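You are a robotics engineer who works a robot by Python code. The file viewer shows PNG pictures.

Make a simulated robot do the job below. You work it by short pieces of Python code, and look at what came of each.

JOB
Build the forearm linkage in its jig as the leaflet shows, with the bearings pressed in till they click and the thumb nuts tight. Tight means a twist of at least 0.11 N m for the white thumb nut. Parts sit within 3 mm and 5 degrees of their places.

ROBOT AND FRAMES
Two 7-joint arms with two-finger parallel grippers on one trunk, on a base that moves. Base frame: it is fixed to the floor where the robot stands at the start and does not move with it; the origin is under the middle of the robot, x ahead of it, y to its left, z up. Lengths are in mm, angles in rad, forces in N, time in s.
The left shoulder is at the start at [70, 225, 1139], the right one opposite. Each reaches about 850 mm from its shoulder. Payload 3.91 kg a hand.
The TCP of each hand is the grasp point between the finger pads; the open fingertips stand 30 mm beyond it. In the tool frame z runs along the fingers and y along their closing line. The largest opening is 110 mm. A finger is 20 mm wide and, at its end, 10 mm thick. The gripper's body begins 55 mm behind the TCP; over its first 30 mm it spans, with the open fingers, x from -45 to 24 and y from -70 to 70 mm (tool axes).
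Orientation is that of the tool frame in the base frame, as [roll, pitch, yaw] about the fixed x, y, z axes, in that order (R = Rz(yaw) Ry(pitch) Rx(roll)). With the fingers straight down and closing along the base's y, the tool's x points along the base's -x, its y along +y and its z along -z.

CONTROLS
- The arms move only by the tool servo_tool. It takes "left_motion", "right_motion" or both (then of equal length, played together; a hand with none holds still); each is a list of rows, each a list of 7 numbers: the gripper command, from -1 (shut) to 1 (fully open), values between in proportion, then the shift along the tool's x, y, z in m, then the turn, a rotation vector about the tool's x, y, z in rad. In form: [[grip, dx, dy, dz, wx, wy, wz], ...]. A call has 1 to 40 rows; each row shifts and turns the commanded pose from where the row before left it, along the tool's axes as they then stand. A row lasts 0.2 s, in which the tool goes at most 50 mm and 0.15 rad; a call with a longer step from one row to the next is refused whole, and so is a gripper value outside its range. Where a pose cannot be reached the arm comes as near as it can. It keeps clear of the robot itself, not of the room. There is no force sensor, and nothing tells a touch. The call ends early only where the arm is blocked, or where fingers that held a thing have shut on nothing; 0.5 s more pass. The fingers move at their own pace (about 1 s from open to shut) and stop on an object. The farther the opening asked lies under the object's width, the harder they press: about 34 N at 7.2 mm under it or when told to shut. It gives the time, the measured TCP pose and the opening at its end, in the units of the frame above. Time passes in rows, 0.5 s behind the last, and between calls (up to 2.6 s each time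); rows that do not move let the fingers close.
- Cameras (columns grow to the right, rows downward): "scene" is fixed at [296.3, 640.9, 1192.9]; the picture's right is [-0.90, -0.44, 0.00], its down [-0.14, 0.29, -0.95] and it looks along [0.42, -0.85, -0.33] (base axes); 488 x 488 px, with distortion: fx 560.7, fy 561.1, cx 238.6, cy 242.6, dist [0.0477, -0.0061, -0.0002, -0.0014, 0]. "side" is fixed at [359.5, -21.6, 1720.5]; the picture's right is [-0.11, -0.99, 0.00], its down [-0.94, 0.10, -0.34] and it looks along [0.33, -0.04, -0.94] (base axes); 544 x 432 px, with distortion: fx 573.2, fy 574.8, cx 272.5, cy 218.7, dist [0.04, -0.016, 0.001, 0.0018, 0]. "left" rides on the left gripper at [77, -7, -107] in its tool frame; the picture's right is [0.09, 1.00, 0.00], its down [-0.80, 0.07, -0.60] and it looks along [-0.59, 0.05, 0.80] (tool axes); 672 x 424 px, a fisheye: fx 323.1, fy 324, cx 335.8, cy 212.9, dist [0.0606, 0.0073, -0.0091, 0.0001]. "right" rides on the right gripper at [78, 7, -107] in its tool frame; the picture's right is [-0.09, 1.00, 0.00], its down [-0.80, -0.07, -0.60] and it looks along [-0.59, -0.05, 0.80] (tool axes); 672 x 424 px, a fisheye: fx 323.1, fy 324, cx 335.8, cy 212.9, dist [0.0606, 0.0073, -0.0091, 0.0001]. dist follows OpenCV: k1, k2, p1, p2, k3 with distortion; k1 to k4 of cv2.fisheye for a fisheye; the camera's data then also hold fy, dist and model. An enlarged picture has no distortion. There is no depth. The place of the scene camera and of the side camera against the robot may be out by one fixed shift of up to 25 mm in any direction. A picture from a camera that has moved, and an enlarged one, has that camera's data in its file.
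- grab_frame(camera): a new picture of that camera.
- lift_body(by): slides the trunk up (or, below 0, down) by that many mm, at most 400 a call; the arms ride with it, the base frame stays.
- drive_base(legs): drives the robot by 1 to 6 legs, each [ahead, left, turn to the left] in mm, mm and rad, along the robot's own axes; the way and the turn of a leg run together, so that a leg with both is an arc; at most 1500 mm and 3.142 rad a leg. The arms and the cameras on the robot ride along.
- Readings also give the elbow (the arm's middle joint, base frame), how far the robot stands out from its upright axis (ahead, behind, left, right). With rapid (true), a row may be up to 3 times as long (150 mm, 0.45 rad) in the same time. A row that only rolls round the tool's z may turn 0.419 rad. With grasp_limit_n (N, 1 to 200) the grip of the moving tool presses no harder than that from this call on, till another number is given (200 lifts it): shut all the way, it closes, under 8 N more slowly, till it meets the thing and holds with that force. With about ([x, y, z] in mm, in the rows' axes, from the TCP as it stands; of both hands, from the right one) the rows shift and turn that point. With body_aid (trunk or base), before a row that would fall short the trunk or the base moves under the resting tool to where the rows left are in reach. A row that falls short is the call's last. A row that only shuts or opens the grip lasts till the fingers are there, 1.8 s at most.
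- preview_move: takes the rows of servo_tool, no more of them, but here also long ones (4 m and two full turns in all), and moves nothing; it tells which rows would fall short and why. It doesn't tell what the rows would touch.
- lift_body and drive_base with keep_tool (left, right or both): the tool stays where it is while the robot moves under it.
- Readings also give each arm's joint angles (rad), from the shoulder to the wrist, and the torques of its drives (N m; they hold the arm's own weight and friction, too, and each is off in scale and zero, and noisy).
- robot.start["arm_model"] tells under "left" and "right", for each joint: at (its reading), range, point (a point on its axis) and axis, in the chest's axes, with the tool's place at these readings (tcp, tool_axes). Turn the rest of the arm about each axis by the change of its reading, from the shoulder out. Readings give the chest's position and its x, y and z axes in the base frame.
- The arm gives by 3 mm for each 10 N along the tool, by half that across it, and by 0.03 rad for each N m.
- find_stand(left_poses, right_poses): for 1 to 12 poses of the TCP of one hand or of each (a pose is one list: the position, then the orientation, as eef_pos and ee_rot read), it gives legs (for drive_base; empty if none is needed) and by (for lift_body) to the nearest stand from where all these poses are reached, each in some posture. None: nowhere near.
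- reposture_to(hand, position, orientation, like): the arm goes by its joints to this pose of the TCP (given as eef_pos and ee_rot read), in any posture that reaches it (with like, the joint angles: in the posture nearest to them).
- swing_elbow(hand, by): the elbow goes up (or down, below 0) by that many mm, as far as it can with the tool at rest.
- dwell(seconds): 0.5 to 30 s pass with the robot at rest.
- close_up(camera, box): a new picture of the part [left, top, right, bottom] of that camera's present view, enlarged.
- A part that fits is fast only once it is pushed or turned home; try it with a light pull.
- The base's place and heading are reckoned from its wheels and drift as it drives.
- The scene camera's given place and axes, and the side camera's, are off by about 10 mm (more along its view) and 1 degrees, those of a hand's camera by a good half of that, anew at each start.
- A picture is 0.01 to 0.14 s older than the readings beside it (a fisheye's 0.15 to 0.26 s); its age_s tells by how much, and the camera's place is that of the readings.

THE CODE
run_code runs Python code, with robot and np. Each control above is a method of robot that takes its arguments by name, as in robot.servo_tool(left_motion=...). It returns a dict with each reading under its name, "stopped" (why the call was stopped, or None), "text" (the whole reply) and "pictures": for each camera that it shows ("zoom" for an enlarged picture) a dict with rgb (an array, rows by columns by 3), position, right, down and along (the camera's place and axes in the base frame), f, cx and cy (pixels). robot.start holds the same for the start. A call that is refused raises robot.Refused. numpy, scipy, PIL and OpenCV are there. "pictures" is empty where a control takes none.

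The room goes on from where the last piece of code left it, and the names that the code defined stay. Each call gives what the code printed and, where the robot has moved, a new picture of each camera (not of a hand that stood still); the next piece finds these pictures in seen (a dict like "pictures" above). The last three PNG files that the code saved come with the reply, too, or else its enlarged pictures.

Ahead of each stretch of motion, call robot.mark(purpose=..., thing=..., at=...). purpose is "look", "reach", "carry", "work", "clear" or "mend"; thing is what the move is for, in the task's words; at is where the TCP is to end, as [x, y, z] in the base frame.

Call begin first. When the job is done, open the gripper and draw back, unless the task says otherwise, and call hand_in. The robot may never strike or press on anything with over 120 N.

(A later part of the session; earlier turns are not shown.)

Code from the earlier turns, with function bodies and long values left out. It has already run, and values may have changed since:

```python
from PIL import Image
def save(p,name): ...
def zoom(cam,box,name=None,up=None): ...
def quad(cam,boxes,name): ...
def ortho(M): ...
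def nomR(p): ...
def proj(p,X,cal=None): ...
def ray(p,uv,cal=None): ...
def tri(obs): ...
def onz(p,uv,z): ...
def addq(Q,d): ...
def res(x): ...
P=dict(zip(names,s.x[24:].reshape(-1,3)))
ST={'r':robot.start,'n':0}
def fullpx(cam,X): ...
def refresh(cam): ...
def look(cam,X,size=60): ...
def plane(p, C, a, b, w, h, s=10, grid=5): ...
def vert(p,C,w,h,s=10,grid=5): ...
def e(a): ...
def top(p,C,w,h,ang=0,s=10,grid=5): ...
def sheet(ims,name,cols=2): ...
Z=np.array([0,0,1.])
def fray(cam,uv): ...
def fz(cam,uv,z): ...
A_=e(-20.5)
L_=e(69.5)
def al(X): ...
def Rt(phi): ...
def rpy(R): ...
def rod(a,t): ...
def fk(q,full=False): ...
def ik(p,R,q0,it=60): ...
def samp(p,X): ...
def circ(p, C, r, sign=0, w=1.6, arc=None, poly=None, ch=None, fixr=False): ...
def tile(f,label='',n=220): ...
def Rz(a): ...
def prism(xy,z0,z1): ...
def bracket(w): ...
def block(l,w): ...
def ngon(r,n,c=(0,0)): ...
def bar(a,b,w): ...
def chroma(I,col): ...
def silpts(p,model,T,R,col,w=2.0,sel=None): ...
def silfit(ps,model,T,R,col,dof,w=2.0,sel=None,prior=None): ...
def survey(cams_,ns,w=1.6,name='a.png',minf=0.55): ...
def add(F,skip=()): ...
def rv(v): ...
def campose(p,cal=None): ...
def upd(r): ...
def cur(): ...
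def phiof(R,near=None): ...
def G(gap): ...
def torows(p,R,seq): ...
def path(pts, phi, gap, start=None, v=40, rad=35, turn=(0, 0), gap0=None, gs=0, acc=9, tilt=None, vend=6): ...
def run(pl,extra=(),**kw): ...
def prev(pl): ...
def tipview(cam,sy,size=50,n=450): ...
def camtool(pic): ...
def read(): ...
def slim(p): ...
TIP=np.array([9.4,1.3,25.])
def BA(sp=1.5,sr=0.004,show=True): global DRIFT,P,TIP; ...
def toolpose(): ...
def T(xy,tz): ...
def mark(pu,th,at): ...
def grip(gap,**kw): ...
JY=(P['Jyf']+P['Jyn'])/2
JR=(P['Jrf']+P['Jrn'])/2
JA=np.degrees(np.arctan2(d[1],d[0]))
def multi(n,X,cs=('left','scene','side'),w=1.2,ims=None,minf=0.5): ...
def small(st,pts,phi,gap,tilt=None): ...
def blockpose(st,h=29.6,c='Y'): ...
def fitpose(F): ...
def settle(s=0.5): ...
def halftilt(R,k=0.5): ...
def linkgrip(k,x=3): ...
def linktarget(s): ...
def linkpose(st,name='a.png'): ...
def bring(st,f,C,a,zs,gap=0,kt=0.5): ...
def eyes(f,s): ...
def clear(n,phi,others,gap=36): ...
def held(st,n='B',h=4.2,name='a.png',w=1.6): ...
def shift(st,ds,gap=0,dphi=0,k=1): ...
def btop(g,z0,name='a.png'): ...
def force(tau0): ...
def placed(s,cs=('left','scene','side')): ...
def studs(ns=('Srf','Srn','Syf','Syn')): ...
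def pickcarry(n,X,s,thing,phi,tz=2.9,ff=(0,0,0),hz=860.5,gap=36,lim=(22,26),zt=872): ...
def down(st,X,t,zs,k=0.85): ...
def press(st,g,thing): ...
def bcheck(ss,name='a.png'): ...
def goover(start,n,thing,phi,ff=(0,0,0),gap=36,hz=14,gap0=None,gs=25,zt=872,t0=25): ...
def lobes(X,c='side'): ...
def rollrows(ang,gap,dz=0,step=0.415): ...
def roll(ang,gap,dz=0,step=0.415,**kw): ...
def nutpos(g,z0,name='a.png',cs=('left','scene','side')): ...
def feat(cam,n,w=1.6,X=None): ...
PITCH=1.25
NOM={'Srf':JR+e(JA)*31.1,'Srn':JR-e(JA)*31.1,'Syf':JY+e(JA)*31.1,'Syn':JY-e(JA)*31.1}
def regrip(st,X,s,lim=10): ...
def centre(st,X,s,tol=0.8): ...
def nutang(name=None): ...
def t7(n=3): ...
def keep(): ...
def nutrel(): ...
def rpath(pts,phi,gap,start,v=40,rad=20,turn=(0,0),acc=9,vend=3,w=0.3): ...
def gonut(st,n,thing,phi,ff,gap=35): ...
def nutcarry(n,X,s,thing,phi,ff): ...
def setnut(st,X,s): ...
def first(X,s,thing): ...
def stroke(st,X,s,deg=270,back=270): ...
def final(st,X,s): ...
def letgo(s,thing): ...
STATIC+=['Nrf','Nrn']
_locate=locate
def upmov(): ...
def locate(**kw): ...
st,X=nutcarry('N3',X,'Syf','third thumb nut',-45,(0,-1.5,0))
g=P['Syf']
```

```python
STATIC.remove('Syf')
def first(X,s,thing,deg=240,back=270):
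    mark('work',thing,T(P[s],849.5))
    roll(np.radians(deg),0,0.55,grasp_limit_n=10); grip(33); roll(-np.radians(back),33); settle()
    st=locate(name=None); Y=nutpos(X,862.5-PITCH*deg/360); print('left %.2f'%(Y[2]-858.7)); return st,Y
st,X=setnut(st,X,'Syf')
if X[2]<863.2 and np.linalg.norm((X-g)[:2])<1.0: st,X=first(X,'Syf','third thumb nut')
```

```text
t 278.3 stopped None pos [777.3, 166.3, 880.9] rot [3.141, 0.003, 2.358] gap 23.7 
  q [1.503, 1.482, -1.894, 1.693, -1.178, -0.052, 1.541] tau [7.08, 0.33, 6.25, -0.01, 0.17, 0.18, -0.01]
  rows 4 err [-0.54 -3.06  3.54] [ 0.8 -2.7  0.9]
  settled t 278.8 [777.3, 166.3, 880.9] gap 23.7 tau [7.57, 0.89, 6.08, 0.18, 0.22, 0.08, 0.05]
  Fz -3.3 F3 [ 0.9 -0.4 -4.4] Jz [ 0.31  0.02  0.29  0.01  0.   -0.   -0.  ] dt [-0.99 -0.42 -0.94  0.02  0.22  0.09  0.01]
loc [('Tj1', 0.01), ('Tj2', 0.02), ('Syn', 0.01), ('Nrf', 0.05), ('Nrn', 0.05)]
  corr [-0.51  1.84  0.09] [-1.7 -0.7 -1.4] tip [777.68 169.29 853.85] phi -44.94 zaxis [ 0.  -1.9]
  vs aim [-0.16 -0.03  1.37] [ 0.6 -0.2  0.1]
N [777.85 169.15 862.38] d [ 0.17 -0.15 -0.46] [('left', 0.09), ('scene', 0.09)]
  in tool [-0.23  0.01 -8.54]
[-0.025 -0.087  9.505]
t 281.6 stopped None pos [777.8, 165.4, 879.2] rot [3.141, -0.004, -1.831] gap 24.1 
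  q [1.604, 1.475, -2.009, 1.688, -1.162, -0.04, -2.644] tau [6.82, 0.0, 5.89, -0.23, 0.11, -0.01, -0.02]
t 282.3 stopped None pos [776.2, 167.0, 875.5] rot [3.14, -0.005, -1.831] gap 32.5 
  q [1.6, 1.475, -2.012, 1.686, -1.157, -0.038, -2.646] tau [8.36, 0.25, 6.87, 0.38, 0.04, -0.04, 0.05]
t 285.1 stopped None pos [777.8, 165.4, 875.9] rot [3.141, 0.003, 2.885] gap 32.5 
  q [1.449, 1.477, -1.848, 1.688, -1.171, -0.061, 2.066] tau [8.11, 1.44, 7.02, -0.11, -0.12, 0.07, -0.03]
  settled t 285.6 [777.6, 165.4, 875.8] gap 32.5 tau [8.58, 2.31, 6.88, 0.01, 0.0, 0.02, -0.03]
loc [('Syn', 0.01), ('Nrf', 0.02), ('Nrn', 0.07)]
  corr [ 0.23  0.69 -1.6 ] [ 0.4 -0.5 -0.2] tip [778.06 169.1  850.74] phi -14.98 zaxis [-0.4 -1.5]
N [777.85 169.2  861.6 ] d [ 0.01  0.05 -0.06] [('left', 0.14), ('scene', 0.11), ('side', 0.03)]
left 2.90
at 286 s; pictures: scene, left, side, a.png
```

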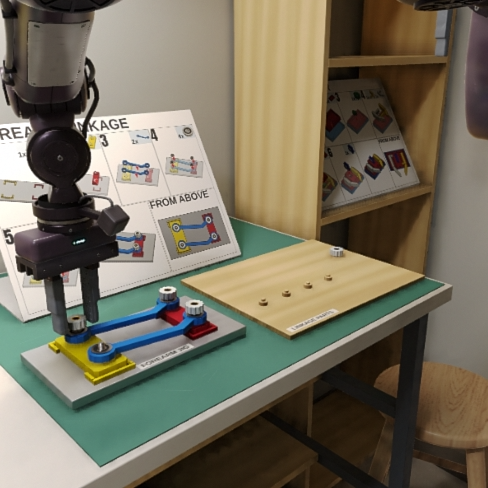

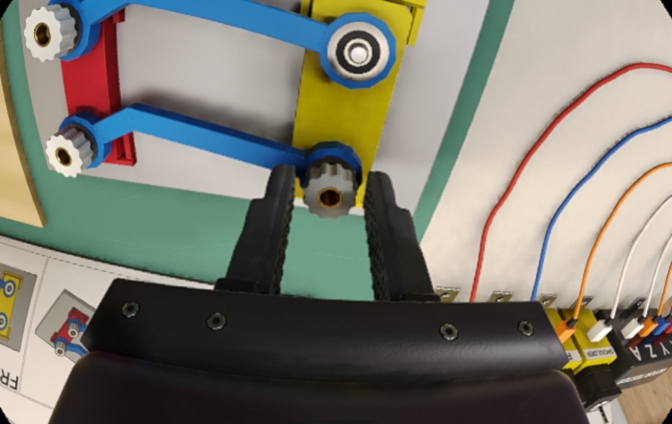

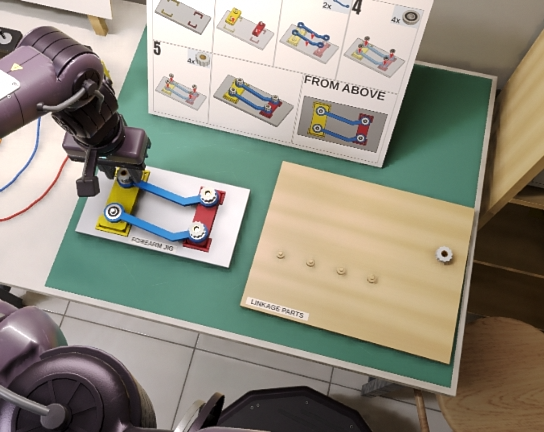

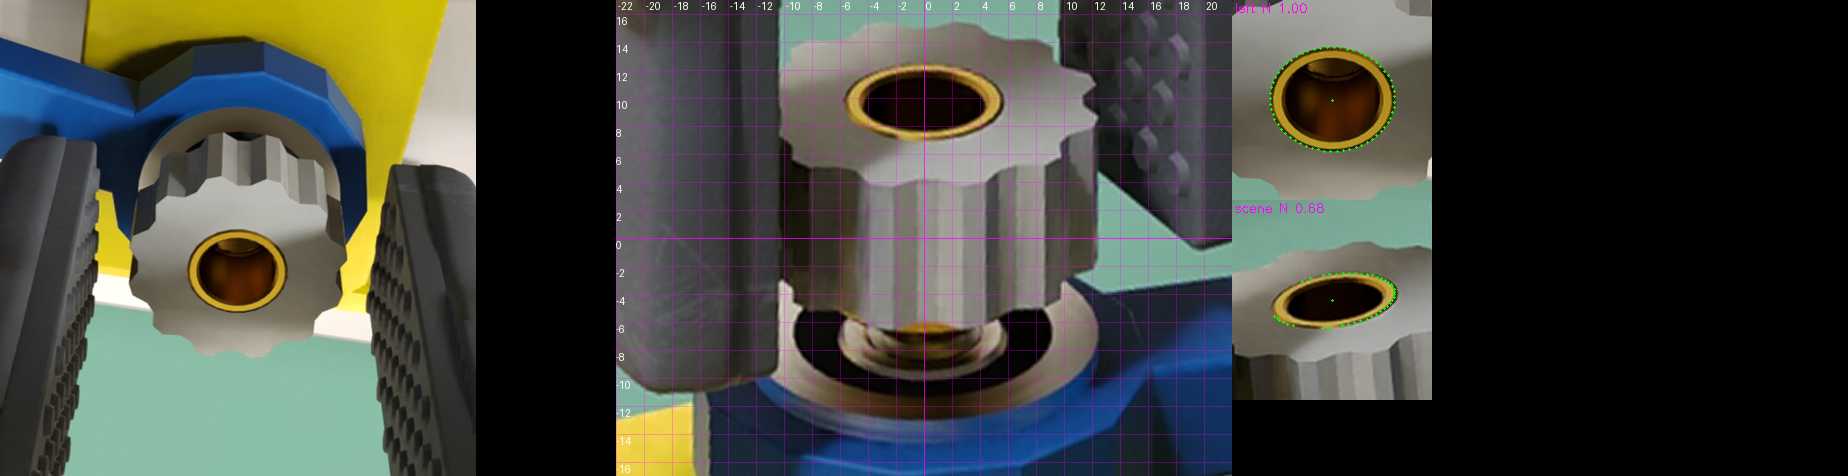

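```python
def centre(st,X,s,tol=0.8):
    p,R=st; tip=p+R[:,2]*(TIP[2]-5); t=X[:2]*0.6+NOM[s][:2]*0.4; d=np.r_[t-tip[:2],0]; dep=X[2]-(tip[2]-5)
    if dep>11.4 or dep<7.5: d[2]=dep-9.5
    print('  off',d.round(2),'depth %.1f'%dep)
    if np.linalg.norm(d)>tol:
        d[2]=dep-9.5
        run(shift(st,[d*0.9],gap=33)); settle(); st=locate(name=None); p,R=st; print('  now',(p+R[:,2]*(TIP[2]-5))[:2]-t)
    return st
def final(st,X,s,deg=270):
    st=centre(st,X,s,1.0); r=grip(0,grasp_limit_n=10)
    if not 22<r['left_finger_gap']<26: raise Exception('grip odd')
    ST['nz']=858.7
    roll(np.radians(deg-15),0,PITCH*(deg-25)/360)
    roll(np.radians(22),0,0,step=0.13,grasp_limit_n=20); t7(1); sheet([nutrel()[0]],'b.png',1)
st,X=stroke(st,X,'Syf'); st,X=stroke(st,X,'Syf',270,300); final(st,X,'Syf',300)
```

```text
off [-0.33  0.24  0.  ] depth 10.9
t 287.0 stopped None pos [778.0, 165.6, 875.7] rot [-3.14, -0.003, 2.882] gap 23.7 
  q [1.449, 1.475, -1.847, 1.681, -1.175, -0.052, 2.059] tau [8.34, 1.59, 7.02, -0.23, 0.13, -0.02, 0.02]
t 289.8 stopped None pos [776.8, 166.7, 876.8] rot [3.139, 0.001, -1.83] gap 23.7 
  q [1.517, 1.471, -1.927, 1.681, -1.161, -0.051, -2.648] tau [8.55, 0.1, 7.62, -0.07, 0.42, -0.03, 0.06]
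t 290.6 stopped None pos [776.4, 167.7, 875.8] rot [3.14, -0.002, -1.83] gap 32.9 
  q [1.515, 1.47, -1.927, 1.682, -1.162, -0.051, -2.644] tau [8.35, 1.24, 6.71, -0.01, -0.04, 0.05, 0.02]
t 293.4 stopped None pos [776.6, 167.8, 875.7] rot [3.14, -0.001, 2.885] gap 32.9 
  q [1.21, 1.471, -1.602, 1.672, -1.185, -0.075, 2.054] tau [8.29, 6.07, 6.93, 0.34, -0.01, 0.08, -0.04]
  settled t 293.9 [776.5, 167.9, 875.7] gap 32.9 tau [8.89, 5.57, 6.75, 0.28, 0.0, 0.0, 0.01]
loc [('Syn', 0.01), ('Nrf', 0.02), ('Nrn', 0.05)]
  corr [-0.33  2.6  -0.08] [ 0.6 -0.1 -0.3] tip [777.85 169.24 849.86] phi -15.01 zaxis [-3.8  1.2]
N [777.89 169.12 860.71] d [ 0.04 -0.08  0.04] [('left', 0.08), ('scene', 0.1), ('side', 0.04)]
  NUT went down 0.89, left 2.01
  off [-0.11  0.07  0.  ] depth 10.9
t 295.1 stopped None pos [777.3, 166.6, 875.4] rot [-3.141, 0.002, 2.88] gap 23.8 
  q [1.208, 1.477, -1.602, 1.676, -1.178, -0.077, 2.047] tau [8.91, 4.61, 7.23, 0.44, 0.24, 0.03, 0.07]
t 297.9 stopped None pos [778.1, 166.5, 873.3] rot [3.14, -0.002, -1.832] gap 23.8 
  q [1.218, 1.471, -1.621, 1.667, -1.173, -0.07, -2.667] tau [7.74, 6.18, 6.8, -0.29, -0.25, -0.04, 0.05]
t 298.7 stopped None pos [777.9, 166.4, 873.1] rot [3.138, -0.002, -1.83] gap 32.6 
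  q [1.218, 1.47, -1.62, 1.667, -1.175, -0.07, -2.665] tau [8.31, 4.89, 7.0, 0.01, -0.03, 0.12, 0.01]
t 301.7 stopped None pos [778.1, 166.8, 872.9] rot [3.141, -0.001, -2.875] gap 32.6 
  q [1.098, 1.471, -1.492, 1.665, -1.18, -0.082, 2.567] tau [7.95, 7.31, 7.1, 0.54, 0.1, -0.01, -0.02]
  settled t 302.2 [778.1, 166.7, 873.0] gap 32.6 tau [8.27, 7.11, 6.95, 0.26, -0.01, 0.01, -0.01]
loc [('Syn', 0.01), ('Nrf', 0.0)]
  corr [ 0.2   0.51 -0.79] [ 0.5 -0.  -1.5] tip [778.09 169.32 848.13] phi 14.99 zaxis [-1.2 -1.5]
N single left [777.62 169.12 859.77] [-0.27  0.    0.  ]
  NUT went down 0.94, left 1.07
  off [-0.5  -0.02  2.15] depth 11.6
t 302.7 stopped None pos [776.3, 166.6, 876.3] rot [-3.138, 0.001, -2.879] gap 32.6 
  q [1.1, 1.473, -1.489, 1.672, -1.185, -0.082, 2.566] tau [8.71, 7.11, 6.9, 0.42, -0.09, -0.05, 0.06]
  rows 1 err [-1.37 -2.74  1.35] [-1.7 -3.1  1.1]
  settled t 303.2 [776.3, 167.0, 876.1] gap 32.6 tau [7.81, 7.17, 6.77, -0.06, 0.07, 0.12, -0.02]
loc [('Syn', 0.01), ('Nrf', 0.0)]
  corr [ 1.15 -0.15 -1.38] [ 0.5 -0.2 -2.4] tip [777.66 168.8  850.1 ] phi 14.88 zaxis [-1.4 -2.4]
  vs aim [ 0.03 -0.48  0.04] [-0.9  0.2 -1.9]
  now [ 0.075 -0.495]
t 304.6 stopped None pos [776.2, 167.0, 876.0] rot [-3.14, 0.002, -2.879] gap 23.7 
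  q [1.098, 1.475, -1.489, 1.674, -1.183, -0.086, 2.566] tau [7.88, 6.76, 6.47, 0.02, -0.27, 0.01, 0.0]
t 307.4 stopped None pos [777.5, 166.0, 874.0] rot [3.139, -0.001, -1.567] gap 23.7 
  q [1.131, 1.47, -1.525, 1.665, -1.18, -0.077, -2.407] tau [8.45, 6.38, 7.06, 0.09, 0.11, -0.05, -0.03]
t 308.4 stopped None pos [777.3, 166.3, 873.9] rot [3.14, -0.004, -1.944] gap 23.8 
  q [1.126, 1.471, -1.522, 1.667, -1.178, -0.077, -2.782] tau [8.49, 5.73, 7.28, 0.44, 0.25, -0.29, -0.33]
  settled t 308.9 [777.4, 166.3, 873.9] gap 23.8 tau [9.05, 5.96, 7.29, 0.22, 0.31, -0.18, -0.25]
  tau7 [-0.33, -0.25] -0.29
  lobe vs hand 21.1  vs room 29.6  amp 0.70
at 309 s; pictures: scene, left, side, a.png, b.png
```

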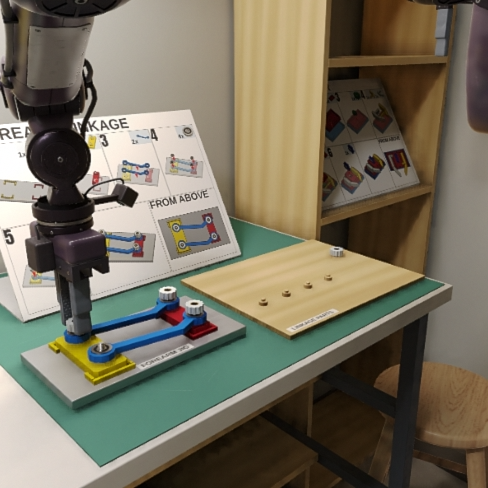

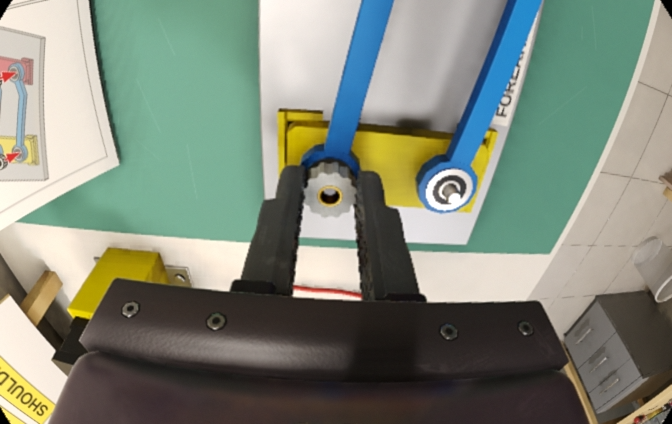

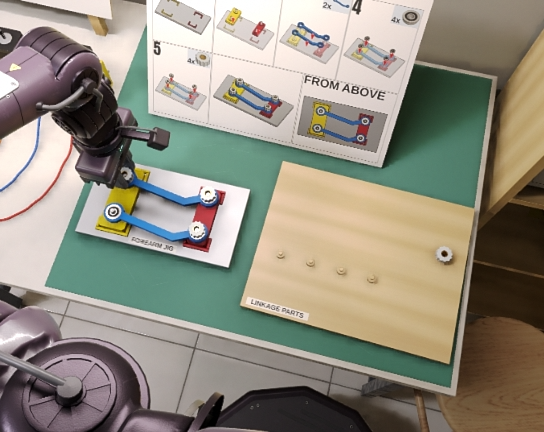

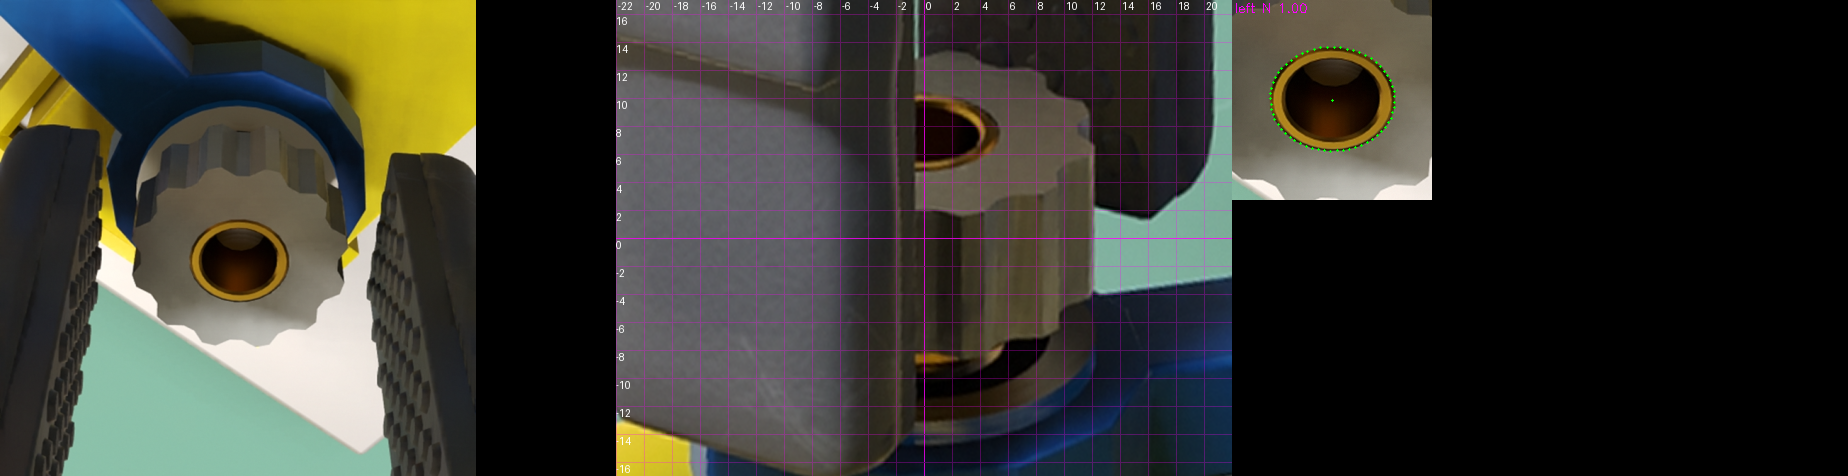

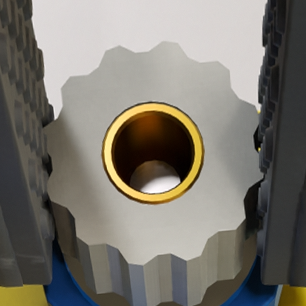

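```python
st=letgo('Syf','third thumb nut'); P['Nyf']=np.r_[X[:2],858.7]
print(multi('N4',P['N4'],cs=('scene','side')),lobes(P['N4']))
X=gonut(st,'N4','fourth thumb nut',-175.9,(1.0,2,0))
for n in('Nrf','Nrn','Nyf'): P[n]=multi('N',P[n],cs=('scene','side'))
studs(['Syn'])
sheet([vert(look('scene',P[n]-Z*6,70),np.r_[P[n][:2],850],44,34,14,2) for n in('Nyf',)],'a.png',1)
```

```text
t 309.9 stopped None pos [777.8, 165.9, 873.8] rot [3.139, -0.003, -1.952] gap 34.6 
  q [1.127, 1.47, -1.522, 1.663, -1.18, -0.077, -2.793] tau [8.54, 7.13, 6.88, 0.4, -0.02, 0.01, 0.0]
  settled t 310.4 [777.8, 166.0, 873.8] gap 34.6 tau [8.31, 6.88, 7.0, 0.43, 0.01, 0.01, 0.06]
loc [('Tj1', 0.01), ('Syn', 0.02)]
  corr [ 0.03  2.06 -1.32] [ 0.4  0.4 -0.8] tip [777.93 168.96 849.52] phi -291.99 zaxis [-3.1 -3.2]
N4 [ 593.9  -327.82  826.5 ] d [ 0.01 -0.07 -0.16] [('scene', 0.04), ('side', 0.04)]
[ 593.899 -327.819  826.499] (np.float64(19.116635300820512), np.float64(24.815887018700444))
19 every row is in reach
t 315.2 stopped None pos [595.9, -329.8, 856.8] rot [-3.137, -0.007, 0.077] gap 34.6 
  q [1.489, -0.012, -1.958, 1.208, -1.185, 0.049, 0.305] tau [16.64, 0.0, 6.32, -0.42, 0.04, -0.02, 0.02]
  rows 19 err [ 1.01 -4.05 -0.7 ] [ 5.1 -6.6  5.5]
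  settled t 315.7 [596.0, -329.8, 856.9] gap 34.6 tau [16.49, -0.67, 6.1, -0.66, -0.04, -0.02, 0.02]
loc [('N4', 0.0), ('Tb2', 0.0)]
  corr [ 0.3   0.75 -0.75] [-0.9 -0.5 -1.6] tip [ 595.68 -328.18  831.33] phi -175.73 zaxis [10.   7.9]
  vs aim [ 0.54 -2.63 -1.28] [  7.9 -10.    3. ]
N4 single left [ 593.89 -327.75  826.66] [0. 0. 0.]
N single scene [728.5   37.46 858.72] [ 0.09 -0.14  0.  ]
N single scene [670.33  59.85 858.78] [-0.01 -0.    0.  ]
N [777.5  169.31 858.66] d [-0.12  0.19 -0.04] [('scene', 0.01), ('side', 0.01)]
Syn [719.39 191.6  852.89] d [ 0. -0. -0.] [('scene', 0.04), ('side', 0.04)]
at 316 s; pictures: scene, left, side, loc.png, a.png
```

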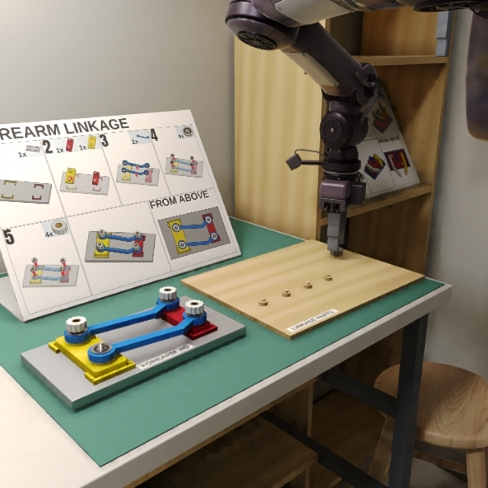

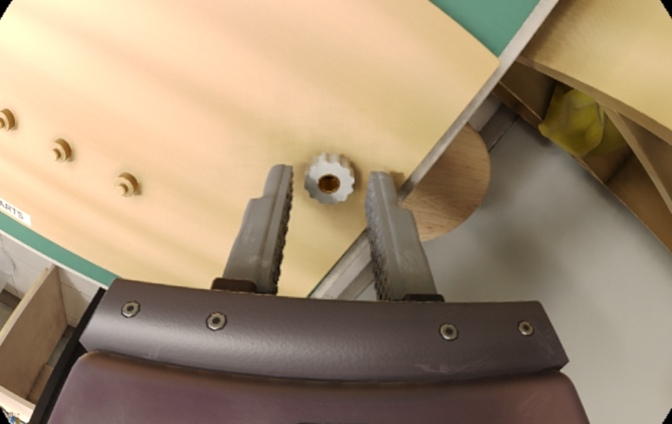

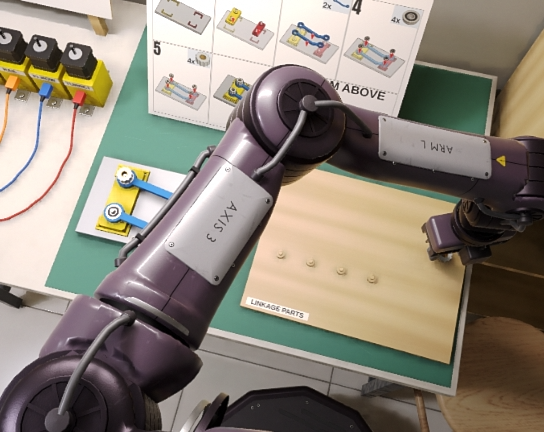

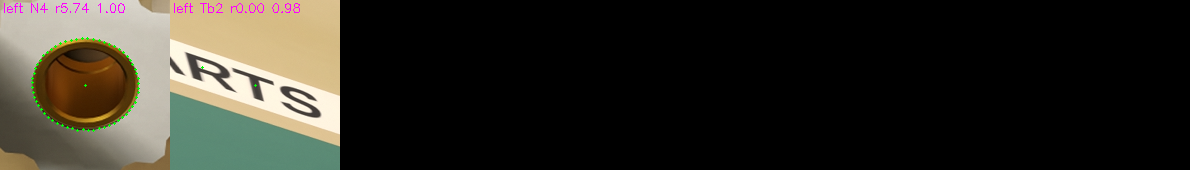

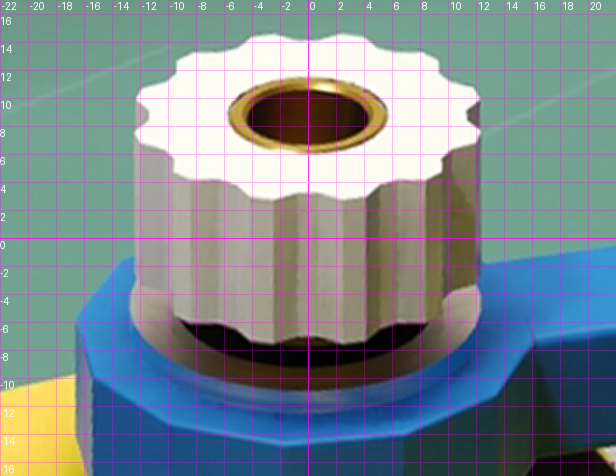

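```python
STATIC.append('Nyf'); STATIC.remove('Syn'); g=P['Syn']
st=pickcarry('N4',X,'Syn','fourth thumb nut',-15,tz=4.5,ff=(0,-2,0),hz=862,zt=878,gap=35)
if st:
    X=held(st,'N',8.7); print(X-g)
    st=down(st,X,g,(868.0,866.7)); X=held(st,'N',8.7); print(X-g)
```

```text
t 316.6 stopped None pos [594.4, -327.7, 845.0] rot [3.138, -0.001, 0.077] gap 34.6 
  q [1.464, -0.01, -1.969, 1.201, -1.157, 0.033, 0.298] tau [16.56, -0.32, 6.14, -0.36, 0.07, -0.12, 0.04]
  rows 3 err [0.51 0.05 2.  ] [-7.5  3.7  2.5]
t 317.6 stopped None pos [594.0, -327.3, 845.4] rot [-3.141, -0.001, 0.075] gap 23.7 
  q [1.464, -0.012, -1.969, 1.197, -1.161, 0.037, 0.297] tau [16.34, -1.22, 6.33, -0.32, -0.1, -0.06, 0.08]
t 323.4 stopped None pos [720.4, 189.0, 883.5] rot [-3.137, -0.009, 2.88] gap 23.6 
  q [1.496, 1.669, -1.902, 1.901, -1.183, -0.115, 2.066] tau [5.33, 0.89, 6.84, 0.63, -0.03, 0.03, 0.07]
  rows 23 err [ 1.01 -0.6  -3.39] [-2.1  9.9  0.2]
  settled t 323.9 [720.4, 189.0, 883.4] gap 23.6 tau [5.72, 1.12, 6.58, 0.43, -0.03, 0.03, 0.03]
loc [('Tj1', 0.0), ('Tj2', 0.02), ('Nrf', 0.01), ('Nrn', 0.01), ('Nyf', 0.01)]
  corr [0.13 2.14 0.25] [-0.8 -0.8 -1.6] tip [719.73 191.64 857.37] phi -15.22 zaxis [-9.2 -5.2]
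  vs aim [ 0.57  2.16 -4.63] [-5.2  9.2 -3.9]
N [719.52 191.7  865.89] d [-0.3   0.02 -0.18] [('left', 0.19), ('scene', 0.19)]
  in tool [ 0.29 -0.06 -8.52]
[ 0.127  0.097 13.015]
t 324.7 stopped None pos [720.1, 189.1, 886.0] rot [-3.137, -0.009, 2.88] gap 23.6 
  q [1.496, 1.67, -1.899, 1.901, -1.187, -0.113, 2.065] tau [5.52, 1.32, 6.69, 0.65, 0.02, -0.09, -0.02]
  rows 2 err [ 0.24 -2.58  2.93] [3.2 0.7 4.1]
  settled t 325.2 [720.0, 189.2, 886.1] gap 23.6 tau [5.81, 1.35, 6.62, 0.49, -0.02, 0.01, 0.03]
loc [('Tj1', 0.01), ('Tj2', 0.01), ('Nrf', 0.02), ('Nrn', 0.0), ('Nyf', 0.01)]
  corr [ 0.33  1.94 -0.  ] [-0.5 -1.4 -0.2] tip [719.92 192.14 858.36] phi -15.18 zaxis [-8.6 -5. ]
  vs aim [0.28 0.58 0.18] [ 0.3 -0.6  0.8]
N [719.5  192.21 867.1 ] d [-0.49  0.03  0.04] [('left', 0.13), ('scene', 0.13)]
  in tool [ 0.48 -0.1  -8.73]
[ 0.111  0.606 14.216]
at 325 s; pictures: scene, left, side, loc.png, a.png
```

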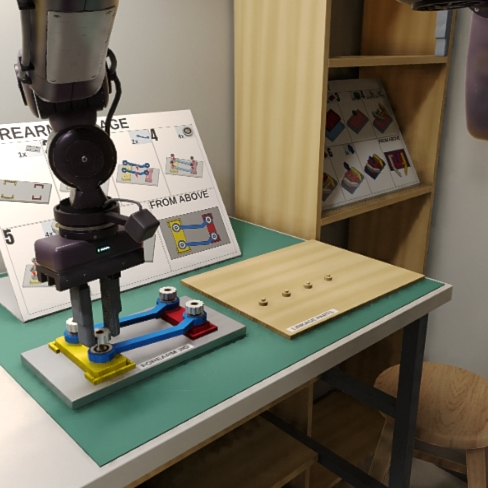

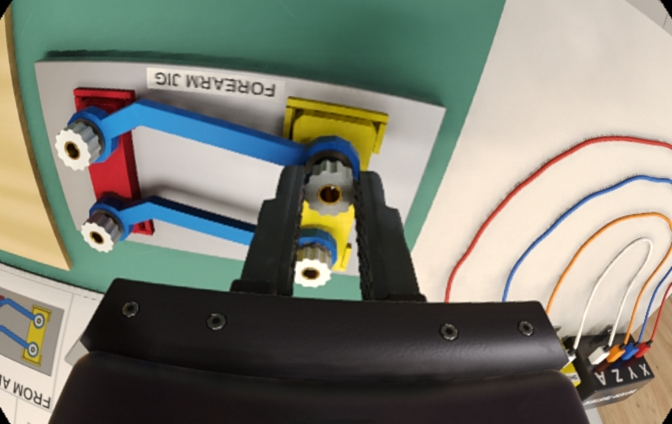

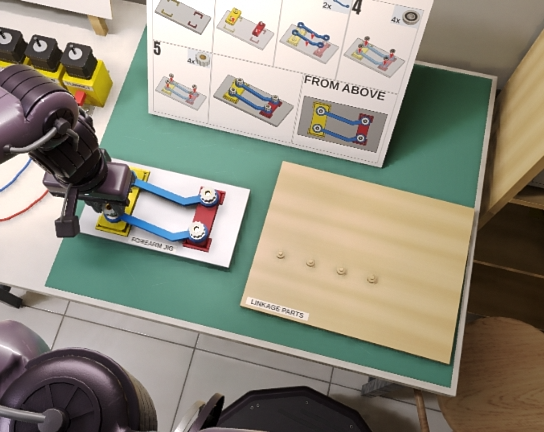

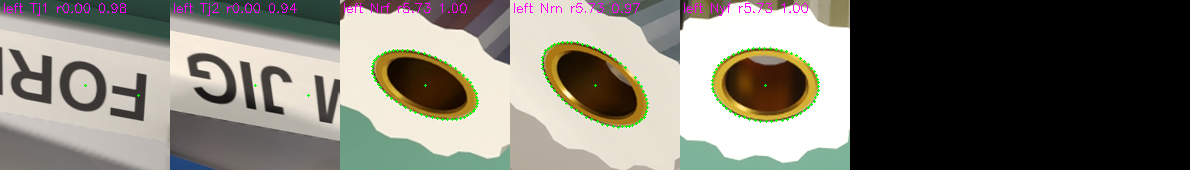

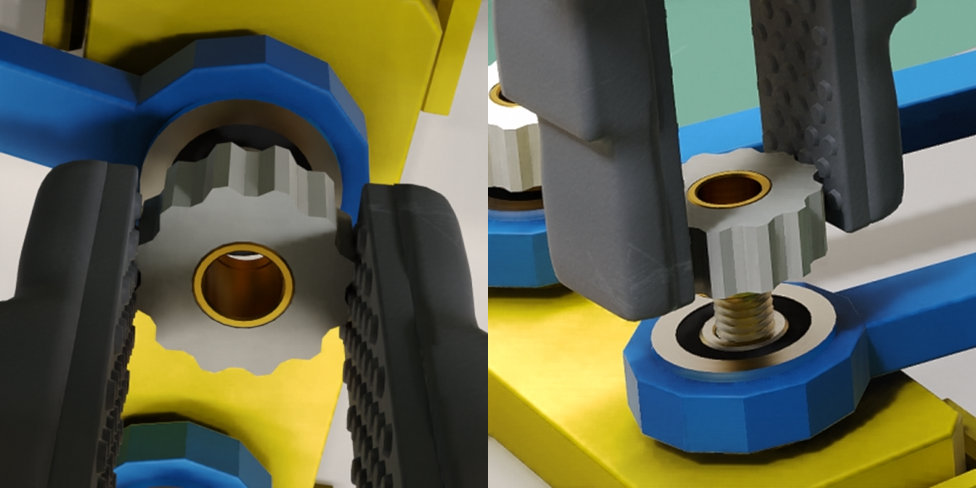

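```python
tau0=np.array(ST['r']['left_joint torques'])
d=(g-X)*0.85; run(shift(st,[[d[0],d[1],z-X[2]] for z in(866.2,865,863,861.3)],k=0.4)); settle(); force(tau0)
st=locate(name=None); X=held(st,'N',8.7); print(X-g)
if X[2]<863.2 and np.linalg.norm((X-g)[:2])<1.0: st,X=first(X,'Syn','fourth thumb nut',270,270)
```

```text
t 326.3 stopped None pos [718.2, 188.9, 879.2] rot [-3.137, -0.001, 2.876] gap 23.6 
  q [1.485, 1.667, -1.906, 1.901, -1.164, -0.122, 2.065] tau [4.4, 2.05, 5.92, 0.48, -0.29, -0.22, 0.0]
  rows 4 err [-1.84 -2.85  1.75] [-2.2 -1.3 -0.7]
  settled t 326.8 [718.2, 188.9, 879.1] gap 23.6 tau [4.88, 1.91, 5.75, 0.49, -0.31, -0.14, 0.03]
  Fz -3.4 F3 [-1.6  0.4 -1.2] Jz [ 0.25  0.02  0.27  0.03  0.    0.   -0.  ] dt [-0.93  0.56 -0.87  0.   -0.29 -0.15  0.  ]
loc [('Tj1', 0.02), ('Tj2', 0.01), ('Nrf', 0.03), ('Nrn', 0.02), ('Nyf', 0.42)]
  corr [-0.23  1.94 -0.3 ] [-0.2  0.9 -1.5] tip [719.62 191.42 854.23] phi -15.20 zaxis [-2.1 -4. ]
  vs aim [-0.37 -0.22  1.67] [-2.  -1.3 -0.4]
N [719.42 191.43 862.47] d [-0.21 -0.03 -0.46] [('left', 0.11), ('scene', 0.11)]
  in tool [ 0.2  -0.08 -8.24]
[ 0.035 -0.176  9.593]
t 329.6 stopped None pos [719.3, 188.6, 879.7] rot [3.139, -0.001, -1.829] gap 23.8 
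  q [1.339, 1.663, -1.765, 1.904, -1.159, -0.113, -2.634] tau [5.67, 2.73, 7.04, 0.34, 0.23, -0.12, 0.0]
t 330.4 stopped None pos [720.6, 187.9, 879.6] rot [3.138, -0.003, -1.829] gap 33.1 
  q [1.339, 1.662, -1.765, 1.901, -1.159, -0.112, -2.634] tau [5.9, 3.63, 6.57, 0.62, -0.06, 0.07, 0.03]
t 333.3 stopped None pos [720.3, 188.5, 878.0] rot [-3.141, -0.001, 2.883] gap 33.1 
  q [1.515, 1.665, -1.934, 1.901, -1.169, -0.126, 2.073] tau [5.95, 0.7, 6.77, 0.27, -0.11, 0.06, 0.01]
  settled t 333.8 [720.4, 188.5, 877.9] gap 33.1 tau [5.35, 0.7, 6.76, 0.25, -0.12, 0.08, 0.02]
loc [('Tj1', 0.05), ('Tj2', 0.01), ('Nrf', 0.01), ('Nrn', 0.04), ('Nyf', 0.05)]
  corr [-0.45  2.56 -1.34] [-2.5 -0.1 -1.9] tip [719.53 191.85 852.39] phi -15.13 zaxis [-5.  -4.8]
N [719.77 191.39 861.48] d [ 0.34 -0.03 -0.08] [('left', 0.18), ('scene', 0.18), ('side', 0.07)]
left 2.78
at 334 s; pictures: scene, left, side, a.png
```

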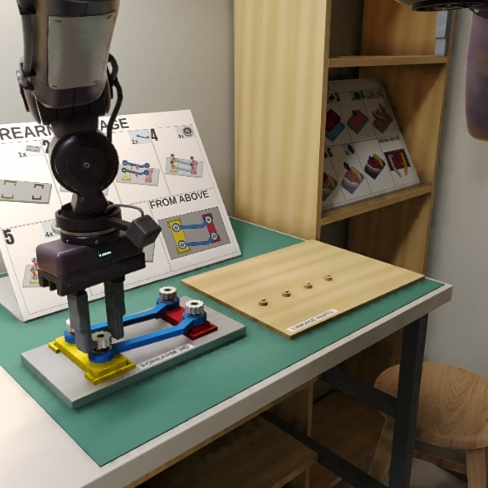

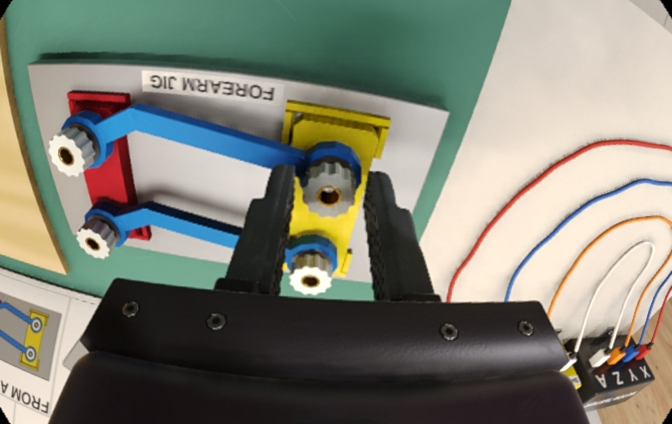

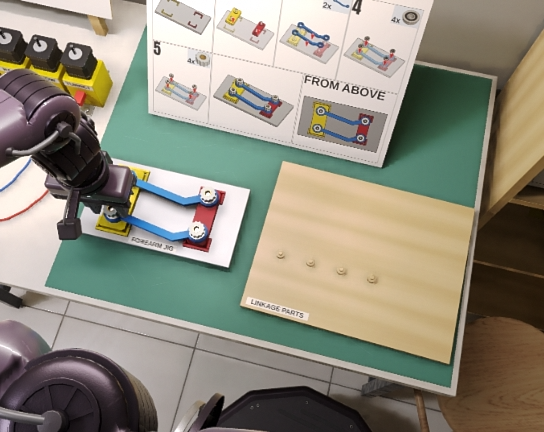

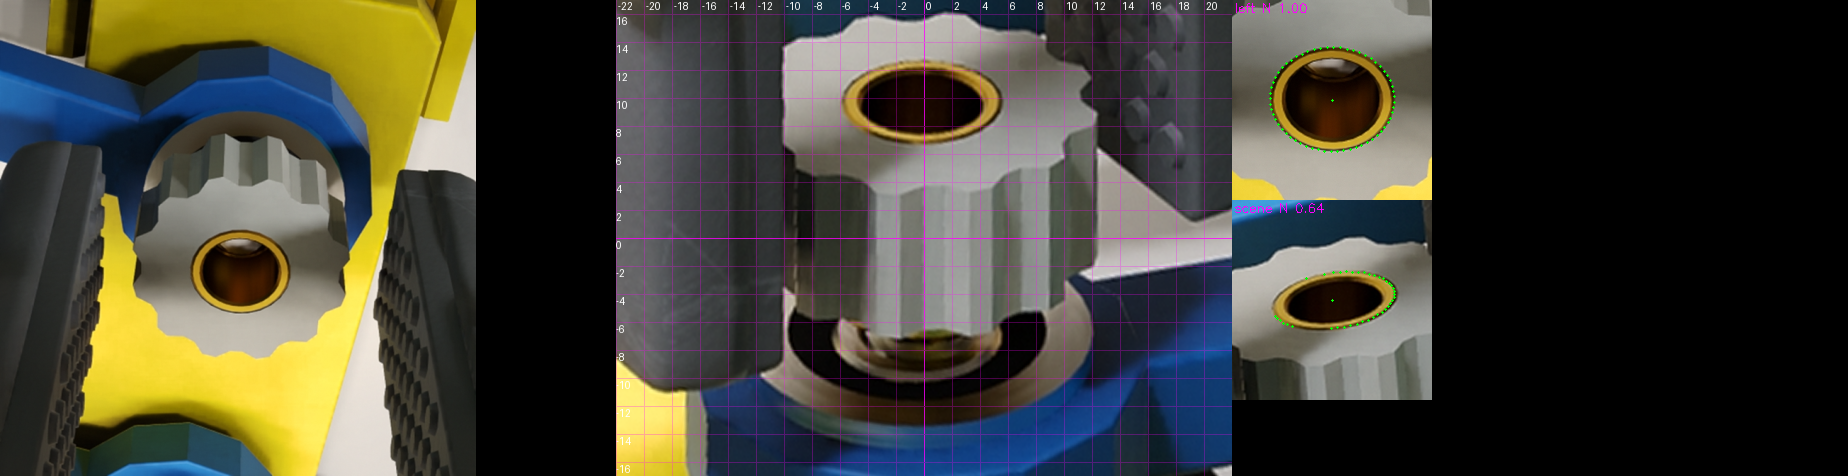

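```python
st,X=stroke(st,X,'Syn'); st,X=stroke(st,X,'Syn'); final(st,X,'Syn',270)
```

```text
off [ 0.02 -0.48  0.  ] depth 9.1
t 334.9 stopped None pos [718.3, 188.5, 878.3] rot [-3.141, -0.001, 2.879] gap 23.7 
  q [1.511, 1.665, -1.932, 1.901, -1.169, -0.129, 2.068] tau [5.83, 1.17, 7.01, 0.31, 0.28, -0.05, 0.06]
t 337.7 stopped None pos [718.8, 187.3, 877.9] rot [3.139, 0.0, -1.833] gap 23.6 
  q [1.299, 1.656, -1.738, 1.899, -1.145, -0.115, -2.637] tau [6.18, 3.49, 7.25, 0.1, 0.24, -0.03, 0.06]
t 338.3 stopped None pos [720.2, 187.9, 877.9] rot [3.139, 0.0, -1.833] gap 32.8 
  q [1.299, 1.655, -1.738, 1.897, -1.147, -0.113, -2.635] tau [6.15, 3.94, 6.48, 0.41, -0.03, 0.08, 0.04]
t 341.1 stopped None pos [718.6, 188.2, 878.4] rot [-3.14, 0.003, 2.882] gap 32.8 
  q [1.297, 1.662, -1.738, 1.904, -1.138, -0.119, 2.079] tau [5.33, 3.88, 6.61, 0.56, -0.07, -0.01, -0.03]
  settled t 341.6 [718.4, 188.2, 878.3] gap 32.8 tau [5.74, 4.54, 6.47, 0.29, -0.01, 0.0, -0.03]
loc [('Tj1', 0.03), ('Tj2', 0.03), ('Nrf', 0.02), ('Nrn', 0.03), ('Nyf', 0.06)]
  corr [-0.06  1.91 -1.34] [-2.5 -0.3  0.9] tip [719.47 191.6  851.26] phi -15.19 zaxis [-1.6 -5. ]
N [719.79 191.46 860.55] d [0.03 0.07 0.  ] [('left', 0.16), ('scene', 0.15), ('side', 0.06)]
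  NUT went down 0.93, left 1.85
  off [ 0.11 -0.2   0.  ] depth 9.3
t 342.8 stopped None pos [719.0, 188.2, 878.3] rot [-3.139, -0.004, 2.879] gap 23.9 
  q [1.297, 1.658, -1.737, 1.897, -1.143, -0.112, 2.072] tau [6.09, 4.04, 6.85, 0.36, 0.28, -0.15, 0.03]
t 345.6 stopped None pos [718.6, 188.7, 875.9] rot [3.14, 0.0, -1.831] gap 23.8 
  q [1.138, 1.655, -1.592, 1.899, -1.129, -0.108, -2.63] tau [6.22, 6.13, 6.87, 0.41, 0.4, -0.08, 0.06]
t 346.5 stopped None pos [718.4, 188.5, 876.0] rot [-3.141, -0.005, -1.831] gap 32.7 
  q [1.138, 1.658, -1.593, 1.901, -1.124, -0.105, -2.632] tau [5.34, 6.82, 6.33, 0.64, 0.13, -0.05, 0.05]
t 349.5 stopped None pos [719.6, 190.6, 875.8] rot [-3.137, 0.001, 2.882] gap 32.7 
  q [1.164, 1.658, -1.621, 1.899, -1.121, -0.106, 2.077] tau [5.65, 5.23, 6.65, 0.32, -0.07, 0.08, 0.06]
  settled t 350.0 [719.9, 188.5, 875.3] gap 32.7 tau [6.22, 6.06, 6.53, 0.5, 0.01, -0.02, -0.01]
loc [('Tj1', 0.01), ('Tj2', 0.03), ('Nrf', 0.01), ('Nrn', 0.03), ('Nyf', 0.04)]
  corr [ 0.58  2.55 -1.31] [-3.4 -0.7 -1.8] tip [719.96 191.76 849.56] phi -15.02 zaxis [-3.7 -7.1]
N [719.74 191.44 859.56] d [-0.05 -0.03 -0.05] [('left', 0.18), ('scene', 0.16), ('side', 0.05)]
  NUT went down 0.99, left 0.86
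  off [-0.41 -0.39  0.  ] depth 10.0
t 351.1 stopped None pos [719.4, 188.3, 875.5] rot [-3.142, 0.003, 2.88] gap 24.0 
  q [1.162, 1.658, -1.62, 1.901, -1.122, -0.11, 2.079] tau [5.9, 5.95, 6.61, 0.0, -0.02, -0.04, 0.0]
t 353.9 stopped None pos [719.5, 188.5, 875.7] rot [3.139, -0.005, -1.572] gap 24.0 
  q [1.045, 1.655, -1.511, 1.897, -1.114, -0.101, -2.37] tau [6.21, 6.98, 6.94, -0.17, 0.1, -0.13, -0.07]
t 354.8 stopped None pos [719.5, 188.7, 875.6] rot [3.14, -0.003, -1.94] gap 23.7 
  q [1.023, 1.653, -1.489, 1.899, -1.114, -0.103, -2.735] tau [5.7, 6.85, 6.91, 0.58, 0.11, -0.21, -0.29]
  settled t 355.3 [719.6, 188.6, 875.5] gap 23.6 tau [6.51, 6.84, 6.87, 0.71, 0.19, -0.1, -0.21]
  tau7 [-0.29, -0.21] -0.25
  lobe vs hand 21.0  vs room 29.7  amp 0.69
at 355 s; pictures: scene, left, side, a.png, b.png
```

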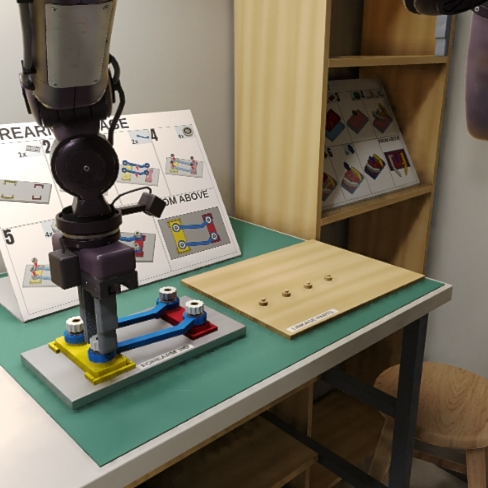

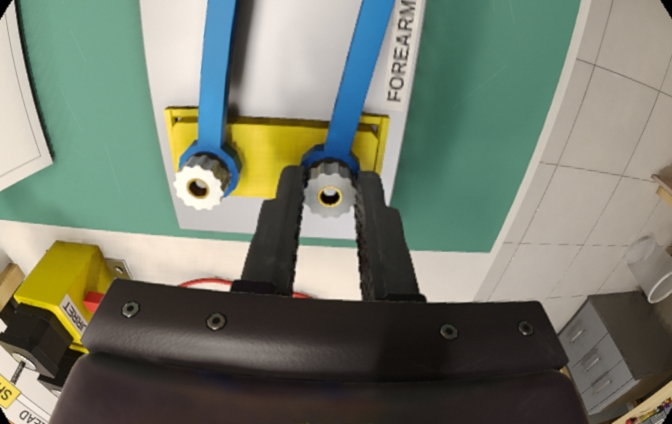

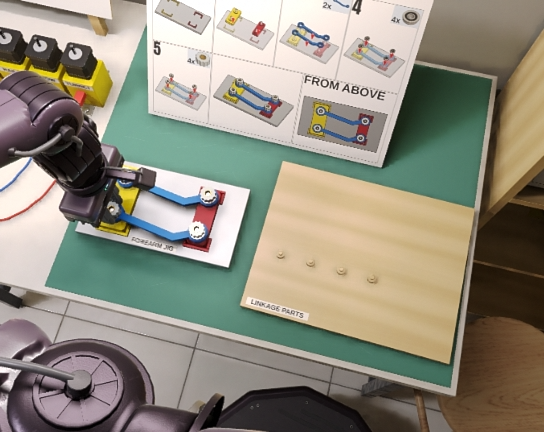

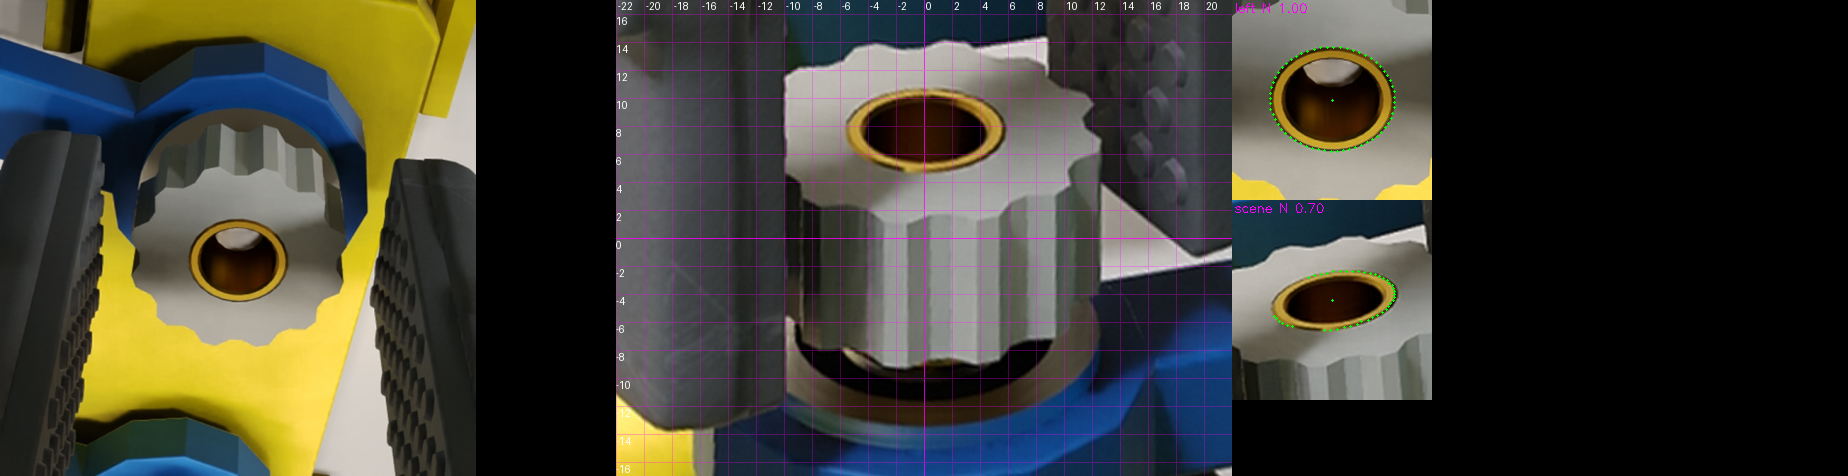

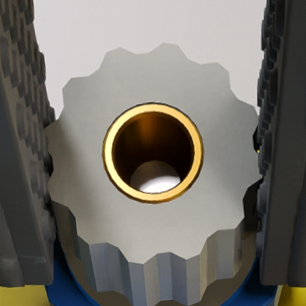

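```python
p,R=toolpose(); tg=p+Z*130-A_*90+L_*20
mark('clear','forearm linkage',tg); grip(36)
pl=path([p+Z*70,tg],phiof(R),110,start=(p,R),gap0=36,gs=22); prev(pl)
run(pl,grasp_limit_n=200); settle()
P['Nyn']=np.r_[X[:2],858.7]
for n in('Nrf','Nrn','Nyf','Nyn'):
    P[n]=multi('N',P[n],cs=('scene','side')); print('   vs place',(P[n]-NOM['S'+n[1:]])[:2].round(2),'lobes',lobes(P[n]))
    P['S'+n[1:]]=np.r_[P[n][:2],852.88]
placed('f',('scene','side')); placed('n',('scene','side'))
for n in('Tj1','Tj2','Tb1','Tb2'): multi(n,P[n],cs=('scene','side'))
sheet([vert(look('scene',P[n]-Z*8,75),np.r_[P[n][:2],847],44,40,12,2) for n in('Nyf','Nrf','Nyn','Nrn')],'a.png',2)
C=(JY+JR)/2+Z*20
Image.fromarray(top(look('side',C,330),C,270,150,JA,4,0)).save('b.png')
Image.fromarray(look('scene',C,260)['rgb']).resize((900,900),Image.LANCZOS).save('c.png')
```

```text
t 356.0 stopped None pos [719.9, 188.6, 875.7] rot [3.141, -0.006, -1.955] gap 35.6 
  q [1.021, 1.655, -1.487, 1.897, -1.112, -0.099, -2.752] tau [5.64, 8.22, 6.38, 0.7, 0.11, 0.02, -0.02]
8 every row is in reach
t 358.1 stopped None pos [641.6, 239.9, 1006.2] rot [-3.136, -0.001, -1.956] gap 110.0 
  q [0.93, 2.175, -1.178, 2.293, -1.216, 0.157, -2.758] tau [1.53, 8.08, 5.56, -1.37, 0.11, 0.02, 0.01]
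  rows 8 err [-0.64 -1.71  3.93] [ -3.   -4.8 -14.3]
  settled t 358.6 [641.7, 239.9, 1006.0] gap 110.0 tau [1.3, 7.47, 5.73, -1.38, 0.01, -0.01, 0.05]
N single scene [728.62  37.51 858.72] [0.12 0.06 0.  ]
   vs place [ 0.32 -0.41] lobes (np.float64(0.6575231144689576), np.float64(27.5291571617343))
N single scene [670.34  59.88 858.78] [0.01 0.03 0.  ]
   vs place [0.3  0.17] lobes (np.float64(0.8153440443630687), np.float64(29.832503799488066))
N [777.56 169.25 858.69] d [ 0.06 -0.06  0.03] [('scene', 0.03), ('side', 0.03)]
   vs place [ 0.01 -0.34] lobes (np.float64(0.08290164903749504), np.float64(37.96259442848576))
N single scene [719.49 191.52 858.7 ] [-0.25  0.08  0.  ]
   vs place [0.19 0.14] lobes (np.float64(29.900339390547103), np.float64(31.67671777922104))
[28, 39, 44, 35] 0.47
Syf [ 0.26  0.24 -9.26]
Srf [ 0.02  0.36 -9.26]
[24, 49, 50, 37] 0.28
Syn [ 0.28 -0.06 -9.2 ]
Srn [ 0.05  0.04 -9.2 ]
Tj1 [675.32 160.45 819.89] d [-0.    0.05  0.06] [('scene', 0.04), ('side', 0.04)]
Tj2 [657.59 113.12 819.84] d [-0.02  0.04  0.02] [('scene', 0.02), ('side', 0.02)]
Tb1 [552.2  -22.94 813.88] d [ 0.01 -0.01  0.04] [('scene', 0.07), ('side', 0.07)]
Tb2 [528.1  -82.54 813.83] d [0.01 0.   0.01] [('scene', 0.03), ('side', 0.03)]
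at 359 s; pictures: scene, left, side, a.png, b.png, c.png
```

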